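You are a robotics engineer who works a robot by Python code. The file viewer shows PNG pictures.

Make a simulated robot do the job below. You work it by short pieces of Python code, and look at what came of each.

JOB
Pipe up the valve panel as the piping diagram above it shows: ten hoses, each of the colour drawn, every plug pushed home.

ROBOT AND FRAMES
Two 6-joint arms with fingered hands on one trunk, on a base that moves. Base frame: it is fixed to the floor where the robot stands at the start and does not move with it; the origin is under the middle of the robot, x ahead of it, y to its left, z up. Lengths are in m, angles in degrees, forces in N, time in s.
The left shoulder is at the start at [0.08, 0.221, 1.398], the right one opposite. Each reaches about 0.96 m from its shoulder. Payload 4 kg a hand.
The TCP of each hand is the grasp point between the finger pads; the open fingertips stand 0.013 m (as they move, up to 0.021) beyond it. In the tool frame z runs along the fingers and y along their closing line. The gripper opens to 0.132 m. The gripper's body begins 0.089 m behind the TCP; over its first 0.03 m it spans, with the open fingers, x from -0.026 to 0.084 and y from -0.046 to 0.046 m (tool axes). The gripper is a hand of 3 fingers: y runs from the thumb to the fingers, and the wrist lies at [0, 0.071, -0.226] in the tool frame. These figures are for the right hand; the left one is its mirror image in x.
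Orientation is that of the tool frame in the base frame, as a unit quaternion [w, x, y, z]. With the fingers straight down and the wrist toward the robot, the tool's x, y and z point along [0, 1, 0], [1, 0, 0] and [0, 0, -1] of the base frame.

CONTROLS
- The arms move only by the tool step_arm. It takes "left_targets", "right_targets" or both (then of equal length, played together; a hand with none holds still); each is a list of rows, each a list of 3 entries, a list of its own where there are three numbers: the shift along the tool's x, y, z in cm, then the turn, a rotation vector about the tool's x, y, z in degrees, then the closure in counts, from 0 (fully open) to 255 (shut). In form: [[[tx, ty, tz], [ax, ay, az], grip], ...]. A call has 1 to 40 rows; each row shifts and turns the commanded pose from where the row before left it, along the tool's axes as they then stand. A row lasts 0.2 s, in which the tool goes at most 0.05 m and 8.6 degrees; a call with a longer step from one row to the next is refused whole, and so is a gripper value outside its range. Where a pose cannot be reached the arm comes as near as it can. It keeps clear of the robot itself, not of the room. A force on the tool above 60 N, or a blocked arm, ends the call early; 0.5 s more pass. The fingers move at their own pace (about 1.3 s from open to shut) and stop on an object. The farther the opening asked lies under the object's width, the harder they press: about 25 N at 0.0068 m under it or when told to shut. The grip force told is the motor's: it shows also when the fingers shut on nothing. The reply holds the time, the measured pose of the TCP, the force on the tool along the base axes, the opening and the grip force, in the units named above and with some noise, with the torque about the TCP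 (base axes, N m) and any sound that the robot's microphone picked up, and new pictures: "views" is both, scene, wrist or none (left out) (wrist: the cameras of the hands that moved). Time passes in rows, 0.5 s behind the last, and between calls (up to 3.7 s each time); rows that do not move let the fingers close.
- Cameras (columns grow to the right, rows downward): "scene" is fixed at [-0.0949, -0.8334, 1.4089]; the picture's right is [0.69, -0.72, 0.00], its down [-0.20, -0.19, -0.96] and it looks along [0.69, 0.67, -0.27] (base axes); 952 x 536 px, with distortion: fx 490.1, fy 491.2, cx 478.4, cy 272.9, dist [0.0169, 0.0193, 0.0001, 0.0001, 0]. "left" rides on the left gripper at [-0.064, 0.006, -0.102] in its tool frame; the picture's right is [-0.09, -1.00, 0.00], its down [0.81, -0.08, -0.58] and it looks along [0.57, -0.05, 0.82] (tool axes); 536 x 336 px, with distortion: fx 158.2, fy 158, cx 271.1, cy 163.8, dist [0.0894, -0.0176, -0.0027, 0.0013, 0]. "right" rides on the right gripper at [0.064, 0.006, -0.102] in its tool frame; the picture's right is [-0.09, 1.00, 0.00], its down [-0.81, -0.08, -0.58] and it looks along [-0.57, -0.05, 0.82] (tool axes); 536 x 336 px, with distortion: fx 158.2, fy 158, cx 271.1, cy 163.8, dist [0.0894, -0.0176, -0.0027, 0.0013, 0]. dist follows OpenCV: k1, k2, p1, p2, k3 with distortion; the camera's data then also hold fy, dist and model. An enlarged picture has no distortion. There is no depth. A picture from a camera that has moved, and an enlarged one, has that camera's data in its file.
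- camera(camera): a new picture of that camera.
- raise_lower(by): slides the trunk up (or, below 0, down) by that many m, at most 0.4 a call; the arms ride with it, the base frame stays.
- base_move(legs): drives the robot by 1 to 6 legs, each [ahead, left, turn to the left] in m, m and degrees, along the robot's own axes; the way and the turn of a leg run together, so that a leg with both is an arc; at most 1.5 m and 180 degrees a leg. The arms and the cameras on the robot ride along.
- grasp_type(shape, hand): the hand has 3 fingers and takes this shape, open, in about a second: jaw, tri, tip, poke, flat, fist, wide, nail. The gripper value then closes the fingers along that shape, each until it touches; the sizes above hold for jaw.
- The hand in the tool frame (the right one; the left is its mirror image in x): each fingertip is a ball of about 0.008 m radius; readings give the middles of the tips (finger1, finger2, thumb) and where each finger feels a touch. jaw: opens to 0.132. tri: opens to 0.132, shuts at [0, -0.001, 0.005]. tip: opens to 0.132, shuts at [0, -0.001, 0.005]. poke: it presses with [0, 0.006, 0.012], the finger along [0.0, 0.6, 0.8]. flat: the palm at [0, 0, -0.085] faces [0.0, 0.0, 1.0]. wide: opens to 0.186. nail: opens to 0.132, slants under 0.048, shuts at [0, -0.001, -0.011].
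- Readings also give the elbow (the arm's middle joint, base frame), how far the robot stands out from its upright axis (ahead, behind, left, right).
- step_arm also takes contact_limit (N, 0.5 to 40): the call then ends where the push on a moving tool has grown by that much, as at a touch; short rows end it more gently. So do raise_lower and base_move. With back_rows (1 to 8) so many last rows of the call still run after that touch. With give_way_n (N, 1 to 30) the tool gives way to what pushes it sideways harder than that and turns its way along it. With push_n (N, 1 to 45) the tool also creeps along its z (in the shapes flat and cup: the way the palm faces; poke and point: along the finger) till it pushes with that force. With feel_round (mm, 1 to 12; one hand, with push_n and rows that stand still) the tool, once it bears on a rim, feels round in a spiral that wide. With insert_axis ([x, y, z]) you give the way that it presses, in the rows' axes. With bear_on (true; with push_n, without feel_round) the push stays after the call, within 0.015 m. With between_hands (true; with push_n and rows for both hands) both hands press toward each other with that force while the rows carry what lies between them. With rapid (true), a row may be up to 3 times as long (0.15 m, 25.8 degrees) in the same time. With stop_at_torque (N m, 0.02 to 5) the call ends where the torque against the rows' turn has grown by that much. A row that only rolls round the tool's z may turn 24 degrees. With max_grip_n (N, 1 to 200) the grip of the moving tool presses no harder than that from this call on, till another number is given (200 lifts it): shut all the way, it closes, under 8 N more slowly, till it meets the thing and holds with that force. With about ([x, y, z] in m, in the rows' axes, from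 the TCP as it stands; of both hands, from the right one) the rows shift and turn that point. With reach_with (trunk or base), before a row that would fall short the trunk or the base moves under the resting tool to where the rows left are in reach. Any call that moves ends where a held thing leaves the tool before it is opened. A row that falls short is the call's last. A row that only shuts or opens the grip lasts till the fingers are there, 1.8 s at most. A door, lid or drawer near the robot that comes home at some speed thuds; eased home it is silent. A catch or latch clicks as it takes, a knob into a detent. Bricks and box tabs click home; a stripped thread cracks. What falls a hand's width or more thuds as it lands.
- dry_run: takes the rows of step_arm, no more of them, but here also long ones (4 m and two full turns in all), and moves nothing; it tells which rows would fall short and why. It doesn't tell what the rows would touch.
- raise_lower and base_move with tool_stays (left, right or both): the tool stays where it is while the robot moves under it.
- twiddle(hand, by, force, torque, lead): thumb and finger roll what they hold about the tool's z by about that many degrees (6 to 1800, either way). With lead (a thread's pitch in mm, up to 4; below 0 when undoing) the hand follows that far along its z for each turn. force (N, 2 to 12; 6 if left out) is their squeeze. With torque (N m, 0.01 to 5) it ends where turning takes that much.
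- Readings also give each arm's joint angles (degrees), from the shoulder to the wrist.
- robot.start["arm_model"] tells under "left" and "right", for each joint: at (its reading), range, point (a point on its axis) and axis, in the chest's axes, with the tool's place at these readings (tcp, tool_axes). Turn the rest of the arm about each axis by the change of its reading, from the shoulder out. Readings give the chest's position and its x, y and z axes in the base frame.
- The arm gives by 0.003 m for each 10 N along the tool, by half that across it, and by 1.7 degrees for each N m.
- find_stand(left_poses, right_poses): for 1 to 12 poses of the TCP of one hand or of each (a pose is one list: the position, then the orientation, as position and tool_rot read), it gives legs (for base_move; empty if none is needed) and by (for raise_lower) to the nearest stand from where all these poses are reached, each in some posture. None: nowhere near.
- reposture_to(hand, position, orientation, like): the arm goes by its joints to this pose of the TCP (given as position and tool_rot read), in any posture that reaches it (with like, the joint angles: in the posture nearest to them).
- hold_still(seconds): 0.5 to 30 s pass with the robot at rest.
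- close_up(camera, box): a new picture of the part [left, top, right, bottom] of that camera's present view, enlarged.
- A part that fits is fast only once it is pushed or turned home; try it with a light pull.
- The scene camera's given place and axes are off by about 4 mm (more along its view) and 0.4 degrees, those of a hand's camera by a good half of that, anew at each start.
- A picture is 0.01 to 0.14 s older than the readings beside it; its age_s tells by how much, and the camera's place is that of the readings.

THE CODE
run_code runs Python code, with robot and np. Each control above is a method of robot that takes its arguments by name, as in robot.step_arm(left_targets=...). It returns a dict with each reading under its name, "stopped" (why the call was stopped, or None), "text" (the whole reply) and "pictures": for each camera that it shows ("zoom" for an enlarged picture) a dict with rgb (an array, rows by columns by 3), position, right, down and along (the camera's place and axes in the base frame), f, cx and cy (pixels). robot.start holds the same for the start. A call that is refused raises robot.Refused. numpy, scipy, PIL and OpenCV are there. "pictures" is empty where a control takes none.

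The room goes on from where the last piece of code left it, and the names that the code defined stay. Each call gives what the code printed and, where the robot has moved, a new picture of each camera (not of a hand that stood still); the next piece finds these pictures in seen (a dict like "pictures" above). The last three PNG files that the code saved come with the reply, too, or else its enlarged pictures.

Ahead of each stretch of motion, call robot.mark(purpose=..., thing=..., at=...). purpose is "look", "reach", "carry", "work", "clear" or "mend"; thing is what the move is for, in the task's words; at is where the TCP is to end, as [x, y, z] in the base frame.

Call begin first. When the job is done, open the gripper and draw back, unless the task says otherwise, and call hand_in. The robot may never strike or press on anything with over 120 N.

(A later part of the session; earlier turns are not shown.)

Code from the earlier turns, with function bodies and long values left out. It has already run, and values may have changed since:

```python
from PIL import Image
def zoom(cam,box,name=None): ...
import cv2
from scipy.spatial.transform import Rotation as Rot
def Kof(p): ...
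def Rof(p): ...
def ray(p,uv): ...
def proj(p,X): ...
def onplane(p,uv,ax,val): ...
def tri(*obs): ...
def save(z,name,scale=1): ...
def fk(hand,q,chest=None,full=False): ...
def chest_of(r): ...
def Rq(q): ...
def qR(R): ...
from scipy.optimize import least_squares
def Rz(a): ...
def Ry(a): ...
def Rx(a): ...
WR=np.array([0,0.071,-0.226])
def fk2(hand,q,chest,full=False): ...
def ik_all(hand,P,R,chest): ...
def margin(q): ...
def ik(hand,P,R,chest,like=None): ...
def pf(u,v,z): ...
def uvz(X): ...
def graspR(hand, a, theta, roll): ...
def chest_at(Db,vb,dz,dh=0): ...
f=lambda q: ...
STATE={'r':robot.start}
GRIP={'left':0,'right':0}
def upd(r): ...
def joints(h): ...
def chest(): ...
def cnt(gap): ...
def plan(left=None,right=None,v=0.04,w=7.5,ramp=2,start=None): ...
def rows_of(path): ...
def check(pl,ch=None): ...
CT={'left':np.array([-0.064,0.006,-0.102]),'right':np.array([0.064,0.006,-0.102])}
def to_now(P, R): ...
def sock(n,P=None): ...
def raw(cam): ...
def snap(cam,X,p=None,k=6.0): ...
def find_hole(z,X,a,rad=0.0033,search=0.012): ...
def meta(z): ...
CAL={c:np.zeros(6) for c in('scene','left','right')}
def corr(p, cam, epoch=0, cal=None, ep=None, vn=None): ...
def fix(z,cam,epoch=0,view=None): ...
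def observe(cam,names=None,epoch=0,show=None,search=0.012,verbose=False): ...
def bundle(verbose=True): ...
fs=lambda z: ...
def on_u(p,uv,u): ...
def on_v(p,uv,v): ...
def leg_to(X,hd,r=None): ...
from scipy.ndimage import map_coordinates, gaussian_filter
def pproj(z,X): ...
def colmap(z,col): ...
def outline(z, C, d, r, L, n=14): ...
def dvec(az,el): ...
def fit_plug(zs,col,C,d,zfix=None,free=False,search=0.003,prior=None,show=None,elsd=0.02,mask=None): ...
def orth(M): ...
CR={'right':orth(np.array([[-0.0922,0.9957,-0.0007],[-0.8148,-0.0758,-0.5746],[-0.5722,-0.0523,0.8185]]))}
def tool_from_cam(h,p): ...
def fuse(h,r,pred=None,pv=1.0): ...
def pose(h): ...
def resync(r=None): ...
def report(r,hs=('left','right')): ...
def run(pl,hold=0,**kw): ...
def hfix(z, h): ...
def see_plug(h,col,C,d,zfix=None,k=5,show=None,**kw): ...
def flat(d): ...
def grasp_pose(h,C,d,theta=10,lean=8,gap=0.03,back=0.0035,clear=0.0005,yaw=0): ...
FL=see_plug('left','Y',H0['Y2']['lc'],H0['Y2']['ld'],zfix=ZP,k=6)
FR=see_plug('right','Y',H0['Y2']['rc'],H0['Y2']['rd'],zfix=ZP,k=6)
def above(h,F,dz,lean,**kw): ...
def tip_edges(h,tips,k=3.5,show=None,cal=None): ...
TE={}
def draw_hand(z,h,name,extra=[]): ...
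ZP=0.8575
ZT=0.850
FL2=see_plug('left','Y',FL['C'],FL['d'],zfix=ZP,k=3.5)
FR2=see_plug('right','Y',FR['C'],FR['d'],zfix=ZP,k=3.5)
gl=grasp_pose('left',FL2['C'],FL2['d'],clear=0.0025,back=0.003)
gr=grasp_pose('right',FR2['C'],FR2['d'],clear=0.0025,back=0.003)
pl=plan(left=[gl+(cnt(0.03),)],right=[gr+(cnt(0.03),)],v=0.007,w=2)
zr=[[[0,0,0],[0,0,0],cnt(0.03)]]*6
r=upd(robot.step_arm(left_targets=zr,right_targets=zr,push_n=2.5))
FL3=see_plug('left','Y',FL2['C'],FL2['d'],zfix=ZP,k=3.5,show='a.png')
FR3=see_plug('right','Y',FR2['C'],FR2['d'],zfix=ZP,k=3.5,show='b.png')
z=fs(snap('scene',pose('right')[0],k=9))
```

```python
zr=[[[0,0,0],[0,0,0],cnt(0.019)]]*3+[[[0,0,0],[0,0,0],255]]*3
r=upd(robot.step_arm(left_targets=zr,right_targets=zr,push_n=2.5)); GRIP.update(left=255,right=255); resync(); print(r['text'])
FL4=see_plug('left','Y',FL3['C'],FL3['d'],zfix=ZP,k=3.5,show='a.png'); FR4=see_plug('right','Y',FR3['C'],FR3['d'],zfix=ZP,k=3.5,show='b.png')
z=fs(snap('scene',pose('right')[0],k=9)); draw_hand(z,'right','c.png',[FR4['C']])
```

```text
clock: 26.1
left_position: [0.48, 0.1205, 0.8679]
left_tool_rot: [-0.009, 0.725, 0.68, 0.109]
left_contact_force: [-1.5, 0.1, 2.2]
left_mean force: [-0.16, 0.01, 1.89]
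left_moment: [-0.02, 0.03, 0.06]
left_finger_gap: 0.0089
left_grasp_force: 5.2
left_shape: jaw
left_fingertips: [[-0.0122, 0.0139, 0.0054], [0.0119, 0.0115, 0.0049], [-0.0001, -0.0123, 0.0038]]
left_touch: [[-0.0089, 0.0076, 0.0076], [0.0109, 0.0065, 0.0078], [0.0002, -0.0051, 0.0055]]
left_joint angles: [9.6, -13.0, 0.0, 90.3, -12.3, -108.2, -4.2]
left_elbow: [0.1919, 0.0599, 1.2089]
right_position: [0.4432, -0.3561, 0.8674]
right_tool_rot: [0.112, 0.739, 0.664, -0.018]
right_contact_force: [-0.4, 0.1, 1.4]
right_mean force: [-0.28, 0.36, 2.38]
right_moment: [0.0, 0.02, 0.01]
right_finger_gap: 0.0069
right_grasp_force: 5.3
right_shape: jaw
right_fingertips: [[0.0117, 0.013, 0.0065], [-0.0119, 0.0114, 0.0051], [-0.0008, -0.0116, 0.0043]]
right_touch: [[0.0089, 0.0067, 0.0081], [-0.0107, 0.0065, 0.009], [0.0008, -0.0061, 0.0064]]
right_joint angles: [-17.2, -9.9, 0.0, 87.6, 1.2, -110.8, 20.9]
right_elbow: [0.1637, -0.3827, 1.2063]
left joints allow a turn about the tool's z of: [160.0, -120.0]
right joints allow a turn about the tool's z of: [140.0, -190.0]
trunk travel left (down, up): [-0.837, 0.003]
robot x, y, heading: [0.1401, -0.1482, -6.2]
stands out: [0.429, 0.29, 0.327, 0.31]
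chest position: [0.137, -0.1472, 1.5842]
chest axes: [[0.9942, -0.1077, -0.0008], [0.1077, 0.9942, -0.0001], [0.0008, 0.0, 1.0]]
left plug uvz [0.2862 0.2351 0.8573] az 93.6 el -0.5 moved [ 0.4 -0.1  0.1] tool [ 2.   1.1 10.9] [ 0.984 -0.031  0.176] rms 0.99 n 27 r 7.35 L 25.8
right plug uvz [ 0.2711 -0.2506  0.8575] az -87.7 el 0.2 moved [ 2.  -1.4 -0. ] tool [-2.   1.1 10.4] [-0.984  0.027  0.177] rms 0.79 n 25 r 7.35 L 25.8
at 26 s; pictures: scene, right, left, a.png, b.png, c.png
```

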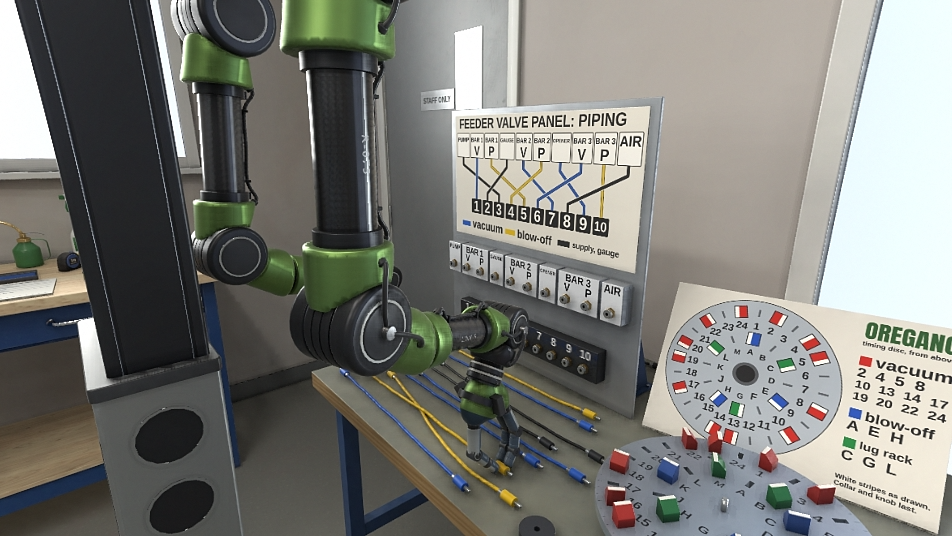

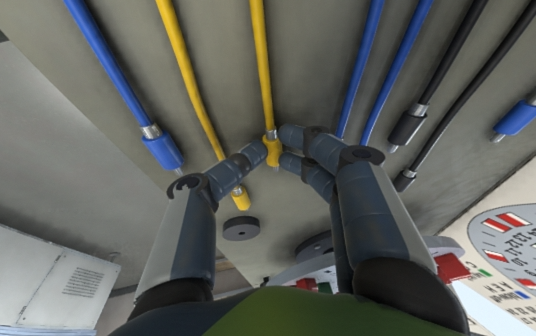

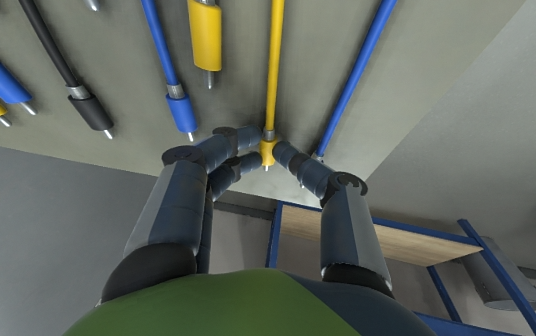

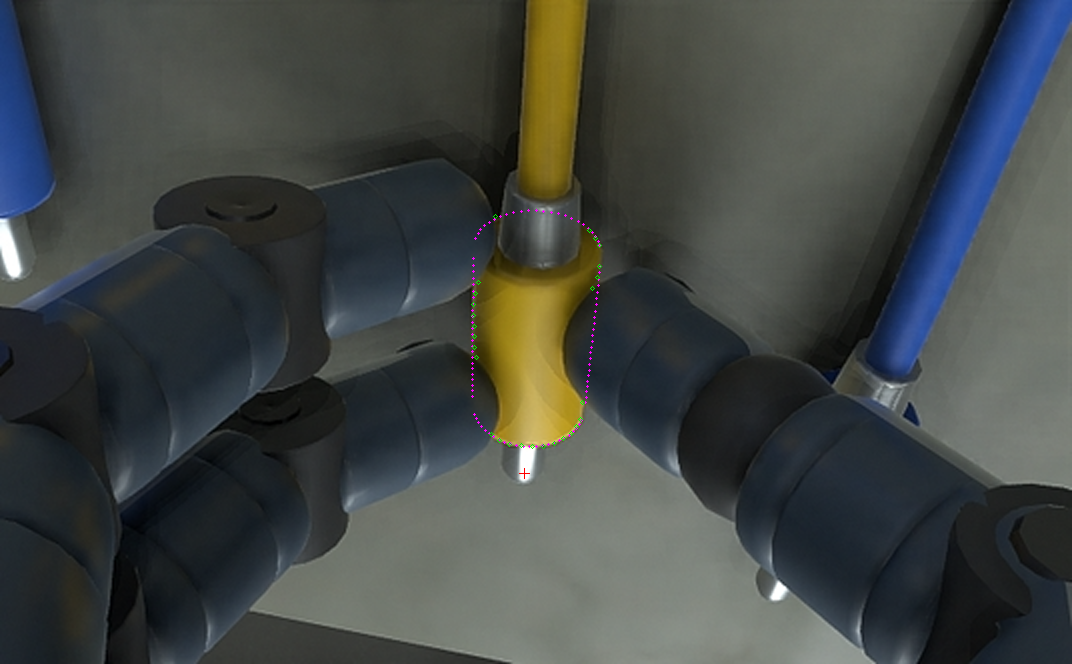

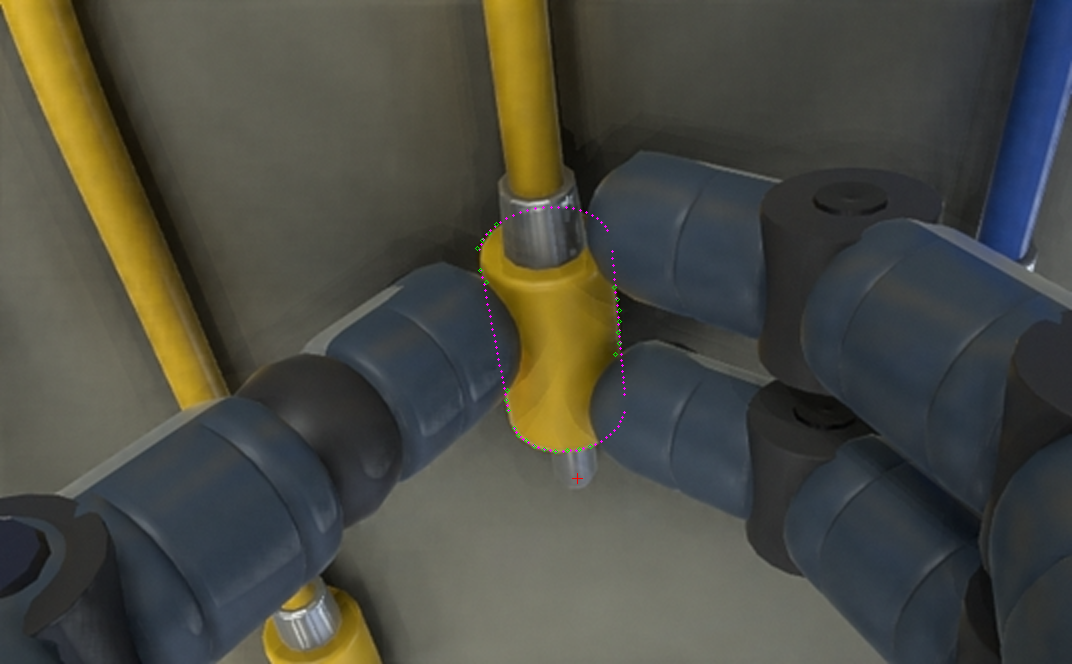

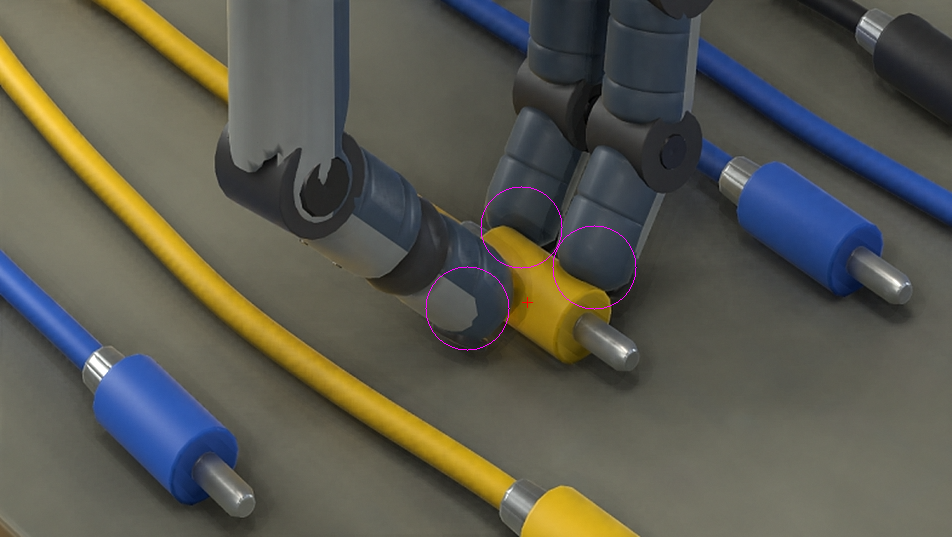

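```python
r=upd(robot.hold_still(seconds=0.8)); print('\n'.join(l for l in r['text'].split('\n') if any(k in l for k in('force','gap','touch','tips'))))
```

```text
left_contact_force: [-0.4, 0.2, 1.6]
left_mean force: [-1.22, -0.37, 2.46]
left_finger_gap: 0.0097
left_grasp_force: 7.3
left_fingertips: [[-0.0121, 0.013, 0.005], [0.0119, 0.0115, 0.0049], [0.0002, -0.0105, 0.0034]]
left_touch: [[-0.0088, 0.0075, 0.0079], [0.0111, 0.0058, 0.0076], [0.0006, -0.0056, 0.0046]]
right_contact_force: [-0.8, 0.7, 1.0]
right_mean force: [-0.4, 0.14, 1.69]
right_finger_gap: 0.0069
right_grasp_force: 5.9
right_fingertips: [[0.0117, 0.013, 0.0065], [-0.0119, 0.0114, 0.0051], [-0.0008, -0.0116, 0.0043]]
right_touch: [[0.0089, 0.0068, 0.0085], [-0.0107, 0.0062, 0.0088], [0.0009, -0.0058, 0.0061]]
at 27 s; pictures: scene
```

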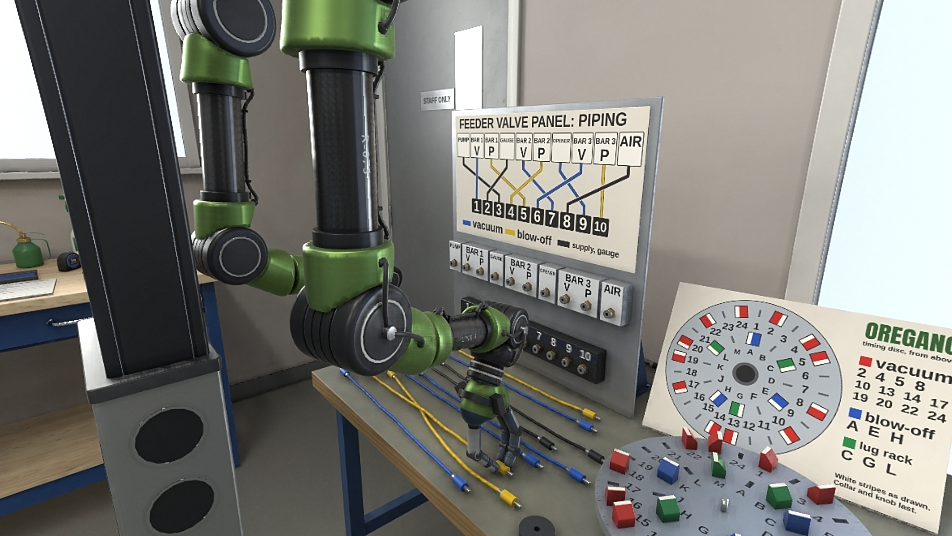

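```python
def tactile(r=None,hs=('left','right')):
    r=r or STATE['r']
    for h in hs: print(' ',h,'gf',r[h+'_grasp_force'],'gap',r[h+'_finger_gap'],'touch',r.get(h+'_touch'))
def lean_more(h,dz,deg,d):
    P,R=pose(h); Q=Rot.from_rotvec(np.radians(deg)*flat(d)*(-1 if h=='left' else 1)).as_matrix(); return (P+[0,0,dz],Q@R,255)
wl=lean_more('left',0.035,7,FL4['d']); wr=lean_more('right',0.035,7,FR4['d']); wl[0][1]-=0.004; wr[0][1]+=0.004
pl=plan(left=[wl],right=[wr],v=0.008,w=3); check(pl)
robot.mark(purpose='carry',thing='yellow hose',at=sock('10').tolist())
r=run(pl); tactile()
HELD={'left':(FL4['Ct'],FL4['dt']),'right':(FR4['Ct'],FR4['dt'])}
def held_world(h): P,R=pose(h); return P+R@HELD[h][0],R@HELD[h][1]
FL5=see_plug('left','Y',*held_world('left'),k=3.5,show='a.png'); FR5=see_plug('right','Y',*held_world('right'),k=3.5,show='b.png')
z=fs(snap('scene',pose('right')[0],k=9)); draw_hand(z,'right','c.png',[held_world('right')[0]])
```

```text
left rows 7 min margin 7 at 0 jump 2 end q [   9.  -18.    0.  101.  -11. -107.   -3.]
right rows 7 min margin 4 at 0 jump 2 end q [ -19.  -15.    0.   98.    0. -110.   23.]
t 28.1 stopped stopped in row 5 (right hand): the held thing left the tool; the commanded pose is now the measured one chest z 1.5841 ["left joints allow a turn about the tool's z of: [160.0, -110.0]", "right joints allow a turn about the tool's z of: [140.0, -190.0]", 'stopped in row 5 (right hand): the held thing left the tool; the commanded pose is now the measured one']
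  left uvz [0.2881 0.2307 0.8783] F [-0.6, 0.0, -0.6] M [-0.01, -0.03, -0.02] gap 0.0041 gf 10.0 q [9.5, -14.9, 0.0, 94.0, -12.1, -108.0, -4.2]
  right uvz [ 0.2735 -0.2451  0.8788] F [0.0, 0.2, 0.2] M [-0.03, -0.01, -0.02] gap 0.0 gf 12.4 q [-17.6, -11.9, 0.0, 91.7, 1.3, -110.5, 21.4]
  err left [  0.4   3.5 -24.2] mm 4.92 deg
  err right [  0.3  -2.2 -23.3] mm 4.75 deg
  left gf 10.0 gap 0.0041 touch None
  right gf 12.4 gap 0.0 touch None
left plug uvz [0.2853 0.2346 0.8683] az 93.5 el -0.5 moved [0. 0. 0.] tool [ 2.   1.1 10.9] [ 0.984 -0.031  0.176] rms 99.00 n 0 r 7.35 L 25.8
right plug uvz [ 0.2719 -0.2479  0.8682] az -111.4 el -18.1 moved [-1.2  1.  -1. ] tool [-1.  -0.4 11. ] [-0.827 -0.407  0.388] rms 1.71 n 9 r 7.35 L 25.8
at 28 s; pictures: scene, right, left, a.png, b.png, c.png
```

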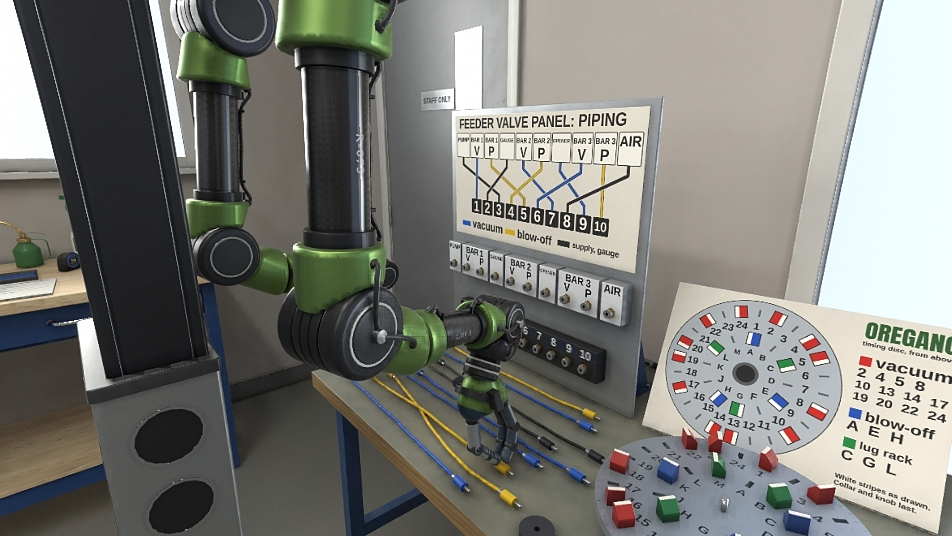

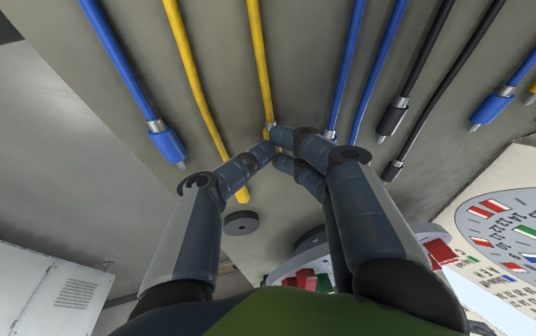

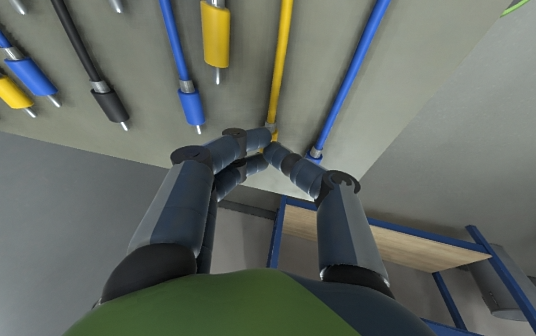

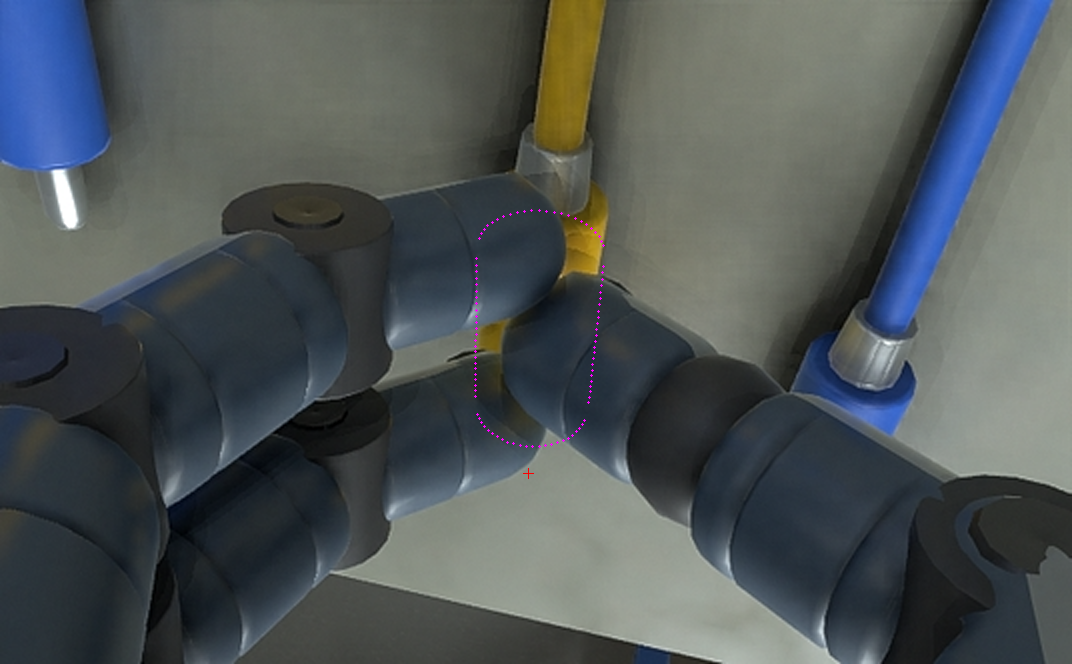

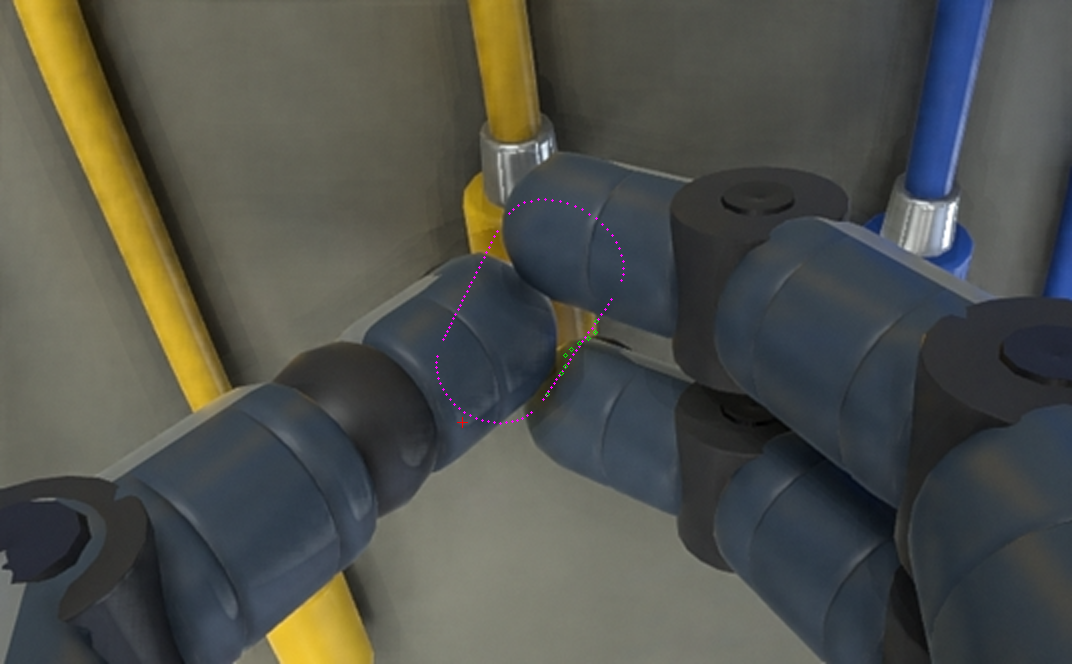

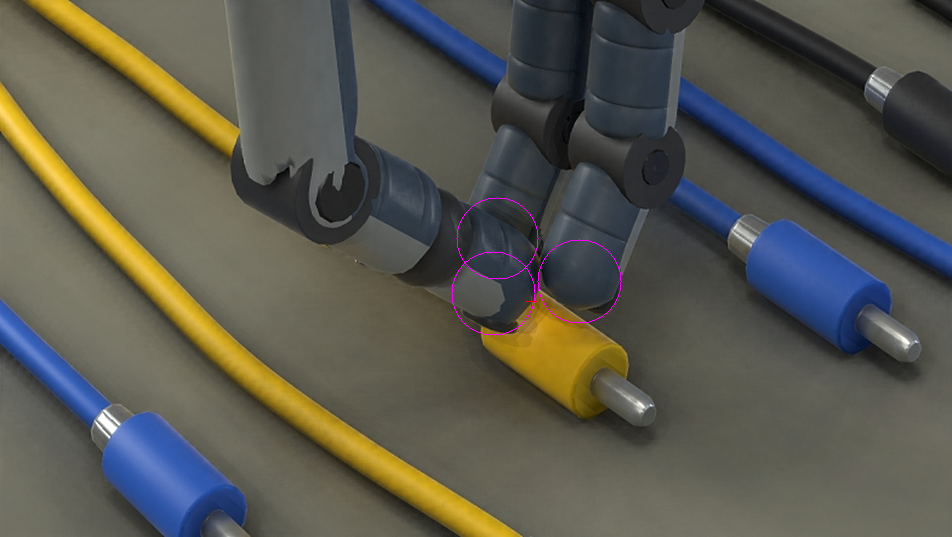

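```python
GRIP.update(left=cnt(0.02),right=cnt(0.02))
wl=lean_more('left',0.04,5,FL4['d'])[:2]+(cnt(0.04),); wr=lean_more('right',0.04,6,FR4['d'])[:2]+(cnt(0.04),)
pl=plan(left=[wl],right=[wr],v=0.015,w=3); check(pl)
robot.mark(purpose='mend',thing='yellow hose',at=wr[0].tolist())
r=run(pl)
for h in('left','right'):
    r=upd(robot.grasp_type(shape='nail',hand=h)); GRIP[h]=0
print(r['text'])
print(robot.dry_run(right_targets=[[[0,0,0],[0,0,0],cnt(0.028)]])['text'])
```

```text
left rows 5 min margin 6 at 2 jump 4 end q [  10.  -19.    0.  104.  -12. -109.   -5.]
right rows 5 min margin 4 at 0 jump 4 end q [ -18.  -16.    0.  102.    0. -111.   22.]
t 29.6 stopped None chest z 1.5841 ["left joints allow a turn about the tool's z of: [160.0, -90.0]", "right joints allow a turn about the tool's z of: [130.0, -200.0]"]
  left uvz [0.2879 0.2298 0.9178] F [-0.3, 0.4, 0.3] M [-0.04, 0.0, 0.01] gap 0.0383 gf 0.1 q [9.8, -19.4, 0.0, 104.6, -11.8, -108.9, -4.8]
  right uvz [ 0.2735 -0.245   0.9187] F [-0.2, 0.3, -0.4] M [-0.01, 0.01, -0.02] gap 0.0399 gf 0.1 q [-19.2, -16.6, 0.0, 102.6, 0.3, -111.1, 23.4]
  err left [ 0.1 -0.9 -0.5] mm 0.29 deg
  err right [ 0.   0.1 -0.1] mm 0.30 deg
clock: 31.4
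left_position: [0.4804, 0.1186, 0.9175]
left_tool_rot: [0.036, 0.717, 0.679, 0.154]
left_contact_force: [-0.2, -0.3, -0.2]
left_moment: [0.02, 0.01, -0.01]
left_finger_gap: 0.1319
left_grasp_force: 0.1
left_shape: nail
left_fingertips: [[-0.0116, 0.0744, 0.0052], [0.012, 0.0734, 0.0052], [0.0002, -0.075, 0.0036]]
left_joint angles: [9.8, -19.4, 0.0, 104.6, -11.8, -108.9, -4.8]
left_elbow: [0.1498, 0.0552, 1.2174]
right_position: [0.4432, -0.3539, 0.9193]
right_tool_rot: [0.161, 0.739, 0.653, 0.033]
right_contact_force: [0.6, 0.0, 0.2]
right_moment: [0.04, 0.01, 0.01]
right_finger_gap: 0.1285
right_grasp_force: 0.0
right_shape: nail
right_fingertips: [[0.0121, 0.0722, 0.005], [-0.012, 0.0723, 0.0059], [0.0004, -0.0727, 0.0045]]
right_joint angles: [-19.2, -16.8, 0.0, 102.9, 0.4, -111.1, 23.3]
right_elbow: [0.1188, -0.3917, 1.216]
trunk travel left (down, up): [-0.836, 0.004]
robot x, y, heading: [0.14, -0.1482, -6.2]
stands out: [0.41, 0.29, 0.327, 0.312]
chest position: [0.1369, -0.1472, 1.5841]
chest axes: [[0.9942, -0.1077, -0.0008], [0.1077, 0.9942, -0.0001], [0.0008, 0.0, 1.0]]
every row is in reach
right fingertips at the last pose, as now bent (base frame): [[0.515, -0.35, 0.933], [0.511, -0.373, 0.936], [0.374, -0.348, 0.895]]
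at 31 s; pictures: scene, right, left
```

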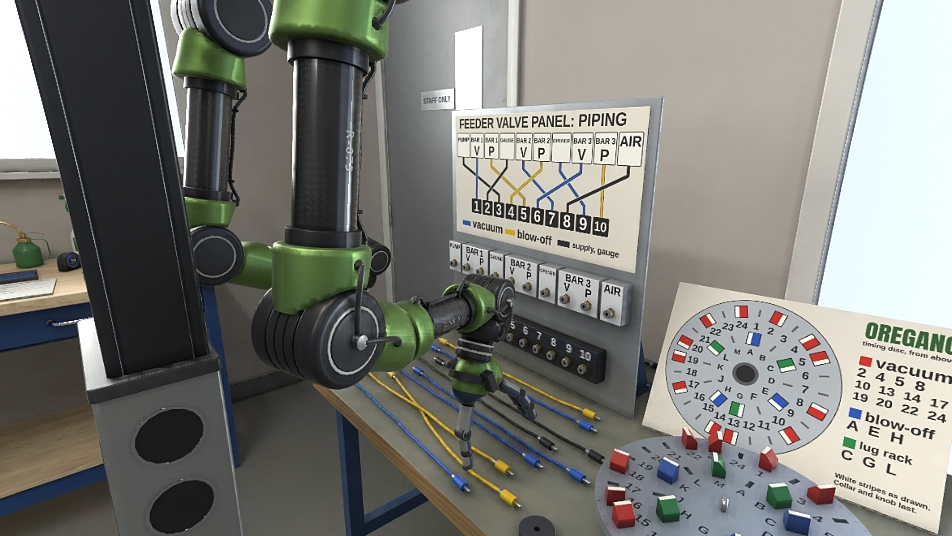

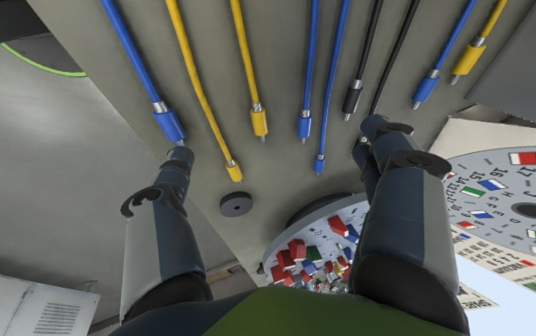

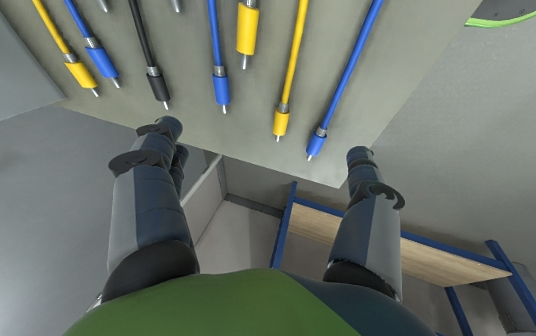

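```python
resync()
FL=see_plug('left','Y',FL3['C'],FL3['d'],zfix=ZP,k=4); FR=see_plug('right','Y',FR3['C'],FR3['d'],zfix=ZP,k=4)
def pre(h,F,dz,lean,gap,theta=8):
    R=graspR(h,flat(F['d']),theta,lean); return (F['C']-flat(F['d'])*0.002+[0,0,dz],R,cnt(gap))
pl=plan(left=[pre('left',FL,0.048,12,0.04),pre('left',FL,0.026,8,0.026)],right=[pre('right',FR,0.048,13,0.04),pre('right',FR,0.026,9,0.026)],v=0.007,w=2); check(pl)
robot.mark(purpose='reach',thing='yellow hose',at=FR['C'].tolist())
r=run(pl); print(r['left_fingertips'],r['right_fingertips'])
z=fs(snap('scene',pose('right')[0]+[0,0,0.015],k=8)); draw_hand(z,'right','c.png',[pose('right')[0]])
FL2=see_plug('left','Y',FL['C'],FL['d'],zfix=ZP,k=2.5,show='a.png'); FR2=see_plug('right','Y',FR['C'],FR['d'],zfix=ZP,k=2.5,show='b.png')
```

```text
left plug uvz [0.2837 0.2343 0.8573] az 90.2 el -1.0 moved [ 2.8 -1.1  0.2] tool [ -5.6 -11.5  59.2] [0.979 0.022 0.201] rms 0.40 n 49 r 7.35 L 25.8
right plug uvz [ 0.2687 -0.2509  0.8576] az -88.4 el 0.3 moved [ 4.4 -1.9  0.1] tool [  4.4 -12.7  60.2] [-0.986  0.019  0.168] rms 0.30 n 49 r 7.35 L 25.8
left rows 8 min margin 4 at 5 jump 2 end q [  11.  -13.    0.   93.  -12. -111.   -8.]
right rows 8 min margin 2 at 6 jump 2 end q [ -15.  -10.    0.   91.    1. -112.   17.]
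t 34.4 stopped None chest z 1.5841 ["left joints allow a turn about the tool's z of: [150.0, -130.0]", "right joints allow a turn about the tool's z of: [140.0, -190.0]"]
  left uvz [0.2841 0.2326 0.8837] F [0.8, -0.4, -0.3] M [-0.01, 0.01, 0.0] gap 0.026 gf 0.0 q [11.3, -13.5, 0.0, 93.9, -12.5, -110.4, -9.0]
  right uvz [ 0.2695 -0.2487  0.8845] F [0.2, -0.5, -0.7] M [-0.02, 0.02, -0.01] gap 0.0259 gf 0.0 q [-15.4, -11.4, 0.0, 92.2, 1.0, -112.5, 17.4]
  err left [-0.4  0.3  0.4] mm 0.32 deg
  err right [-0.6  0.2  0.9] mm 0.32 deg
[[-0.0123, 0.0202, -0.0105], [0.0114, 0.0207, -0.0101], [-0.0002, -0.0218, -0.0125]] [[0.012, 0.0218, -0.0107], [-0.0123, 0.0207, -0.011], [-0.001, -0.0218, -0.0114]]
left plug uvz [0.2842 0.2337 0.8573] az 90.5 el -1.1 moved [-0.5 -0.5 -0. ] tool [-2.4 -3.8 26. ] [ 0.988 -0.008  0.154] rms 0.45 n 49 r 7.35 L 25.8
right plug uvz [ 0.2687 -0.2505  0.8576] az -88.3 el 0.6 moved [0.1 0.4 0. ] tool [ 2.1 -3.5 26.6] [-0.991  0.004  0.134] rms 0.32 n 49 r 7.35 L 25.8
at 34 s; pictures: scene, right, left, c.png, a.png, b.png
```

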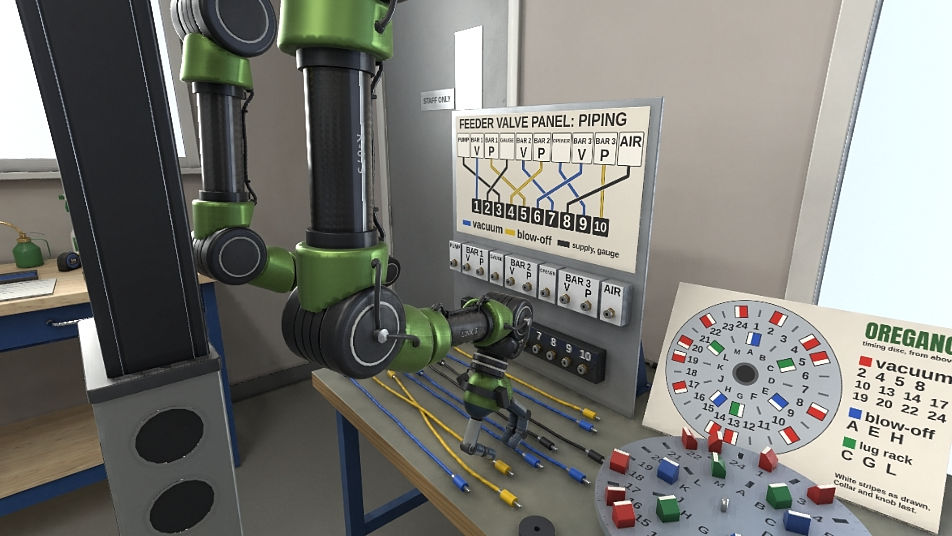

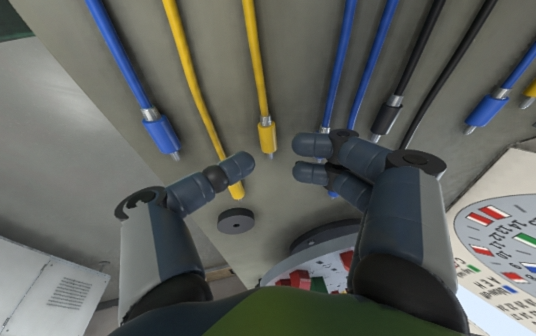

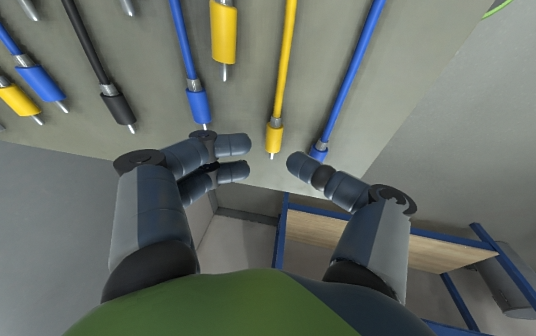

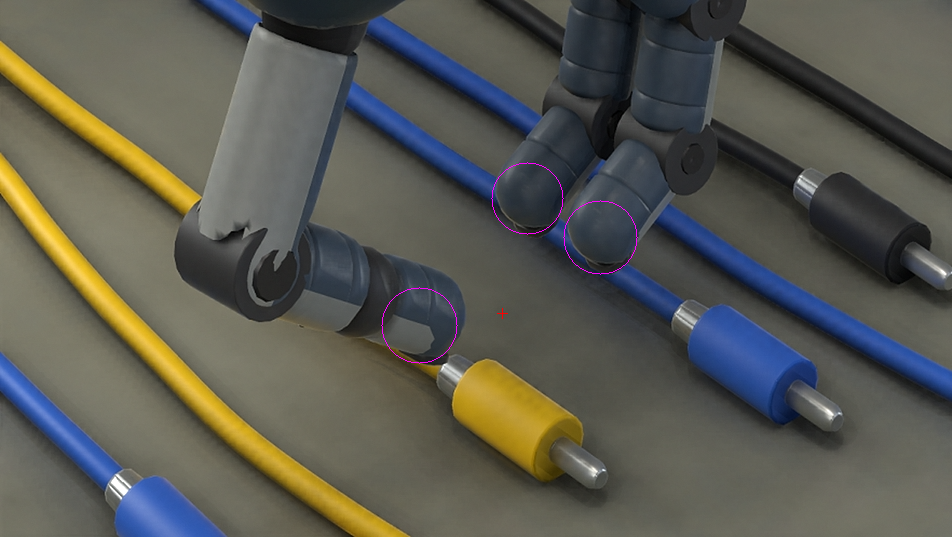

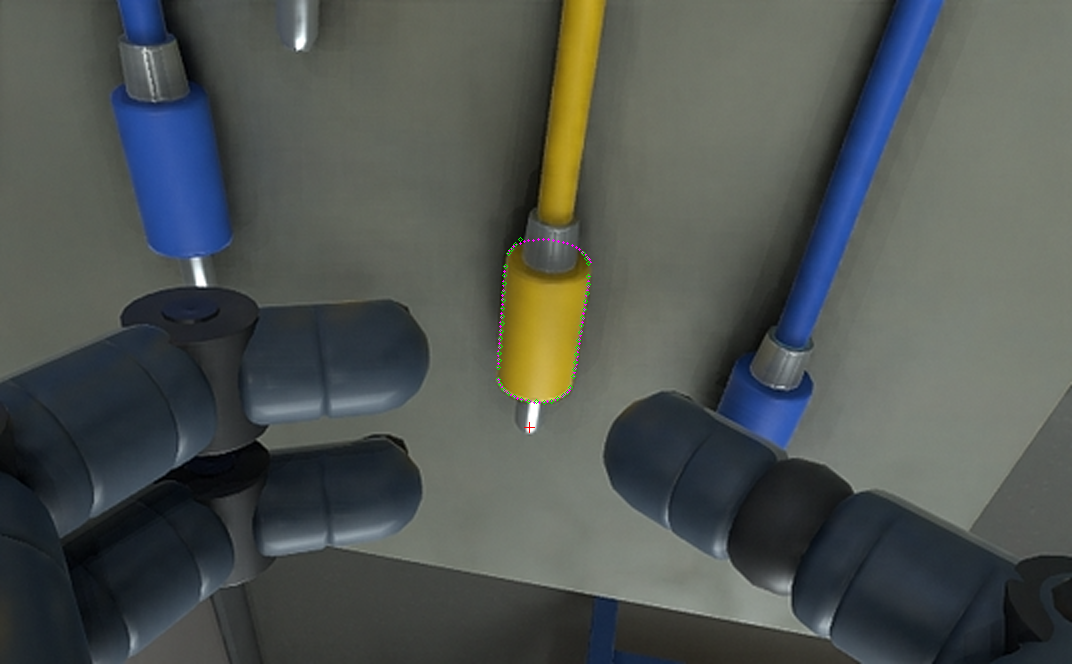

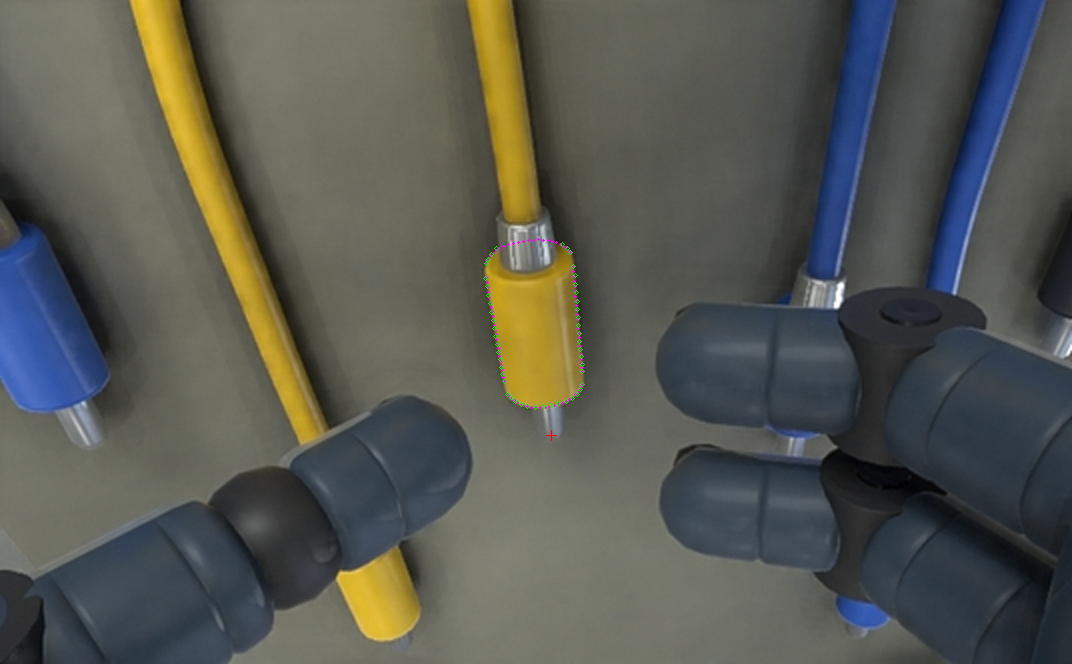

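```python
def nail_pose(h,F,theta,lean,gap=0.026,back=0.003,clear=0.002,yaw=0):
    d=flat(F['d']); R=graspR(h,Rz(np.radians(yaw))@d,theta,lean); sx=-1 if h=='left' else 1; w=gap/2+0.004
    nails=np.array([[sx*0.016,w,-0.001],[sx*0.004,-w,-0.002]])@R.T
    P=F['C']-d*back-R@np.array([0,0,-0.011]); P[2]=ZT+clear-nails[:,2].min(); return P,R
for ln in(2,3,4,5,6): print(ln,[ik(h,*nail_pose(h,F,8,ln),chest())[5].round(1) for h,F in(('left',FL2),('right',FR2))])
gl=nail_pose('left',FL2,8,3); gr=nail_pose('right',FR2,8,4.5); print(gl[0],gr[0])
pl=plan(left=[gl+(cnt(0.026),)],right=[gr+(cnt(0.026),)],v=0.007,w=2); check(pl)
r=run(pl); tactile()
zr=[[[0,0,0],[0,0,0],cnt(0.026)]]*4
r=upd(robot.step_arm(left_targets=zr,right_targets=zr,push_n=3)); resync(); report(r); tactile()
FL3=see_plug('left','Y',FL2['C'],FL2['d'],zfix=ZP,k=3,show='a.png'); FR3=see_plug('right','Y',FR2['C'],FR2['d'],zfix=ZP,k=3,show='b.png')
z=fs(snap('scene',pose('right')[0]+[0,0,0.015],k=8)); draw_hand(z,'right','c.png',[pose('right')[0]])
```

```text
2 [np.float64(-111.0), np.float64(-113.0)]
3 [np.float64(-110.1), np.float64(-112.2)]
4 [np.float64(-109.2), np.float64(-111.4)]
5 [np.float64(-108.4), np.float64(-110.6)]
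6 [np.float64(-107.5), np.float64(-109.8)]
[0.4849 0.1215 0.8523] [ 0.4483 -0.3586  0.8519]
left rows 7 min margin 4 at 0 jump 2 end q [  10.   -8.    0.   82.  -13. -110.   -7.]
right rows 7 min margin 2 at 0 jump 2 end q [ -14.   -6.    0.   81.    1. -111.   16.]
t 36.1 stopped None chest z 1.5845 ['right_touch: [-, -, [0.0057, -0.0203, -0.0006]]', "left joints allow a turn about the tool's z of: [160.0, -150.0]", "right joints allow a turn about the tool's z of: [150.0, -190.0]"]
  left uvz [0.2836 0.2327 0.8523] F [-0.2, -0.5, -0.1] M [-0.02, -0.02, -0.01] gap 0.026 gf 0.1 q [10.3, -8.6, 0.0, 83.1, -13.0, -110.0, -7.5]
  right uvz [ 0.268  -0.2488  0.8523] F [-0.3, -0.4, 1.3] M [-0.04, -0.03, 0.0] gap 0.0259 gf 0.1 q [-14.4, -6.6, 0.0, 81.4, 1.5, -110.9, 15.9]
  err left [ 0.   0.4 -0. ] mm 0.32 deg
  err right [-0.1  0.2  0.4] mm 0.15 deg
  left gf 0.1 gap 0.026 touch None
  right gf 0.1 gap 0.0259 touch [None, None, [0.0057, -0.0203, -0.0006]]
t 37.1 stopped None chest z 1.5832 ['left_mean force: [-0.11, -0.33, 0.75]', 'left_touch: [-, -, [-0.0046, -0.0207, -0.0021]]', 'right_mean force: [-0.66, 0.44, 1.92]', 'right_touch: [-, -, [0.0051, -0.0211, -0.0019]]', "left joints allow a turn about the tool's z of: [150.0, -150.0]", "right joints allow a turn about the tool's z of: [150.0, -190.0]"]
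  left uvz [0.283  0.2329 0.8499] F [-0.9, -0.9, 2.1] M [-0.04, 0.05, -0.02] gap 0.026 gf 0.1 q [10.4, -8.3, 0.0, 82.5, -13.0, -109.6, -7.5]
  right uvz [ 0.2676 -0.2489  0.8503] F [-0.7, 0.3, 2.3] M [0.02, 0.07, -0.02] gap 0.0266 gf 0.1 q [-14.3, -6.4, 0.0, 81.0, 1.5, -110.8, 15.7]
  left gf 0.1 gap 0.026 touch [None, None, [-0.0046, -0.0207, -0.0021]]
  right gf 0.1 gap 0.0266 touch [None, None, [0.0051, -0.0211, -0.0019]]
left plug uvz [0.2835 0.2337 0.8571] az 90.6 el -1.5 moved [ 0.7 -0.1 -0.2] tool [ 1.9 -0.1 -7.1] [ 0.986 -0.007  0.167] rms 0.52 n 49 r 7.35 L 25.8
right plug uvz [ 0.2683 -0.2501  0.8575] az -88.5 el -0.5 moved [ 0.4  0.4 -0.1] tool [-2.1 -0.3 -7. ] [-0.989 -0.007  0.145] rms 0.25 n 50 r 7.35 L 25.8
at 37 s; pictures: scene, right, left, a.png, b.png, c.png
```

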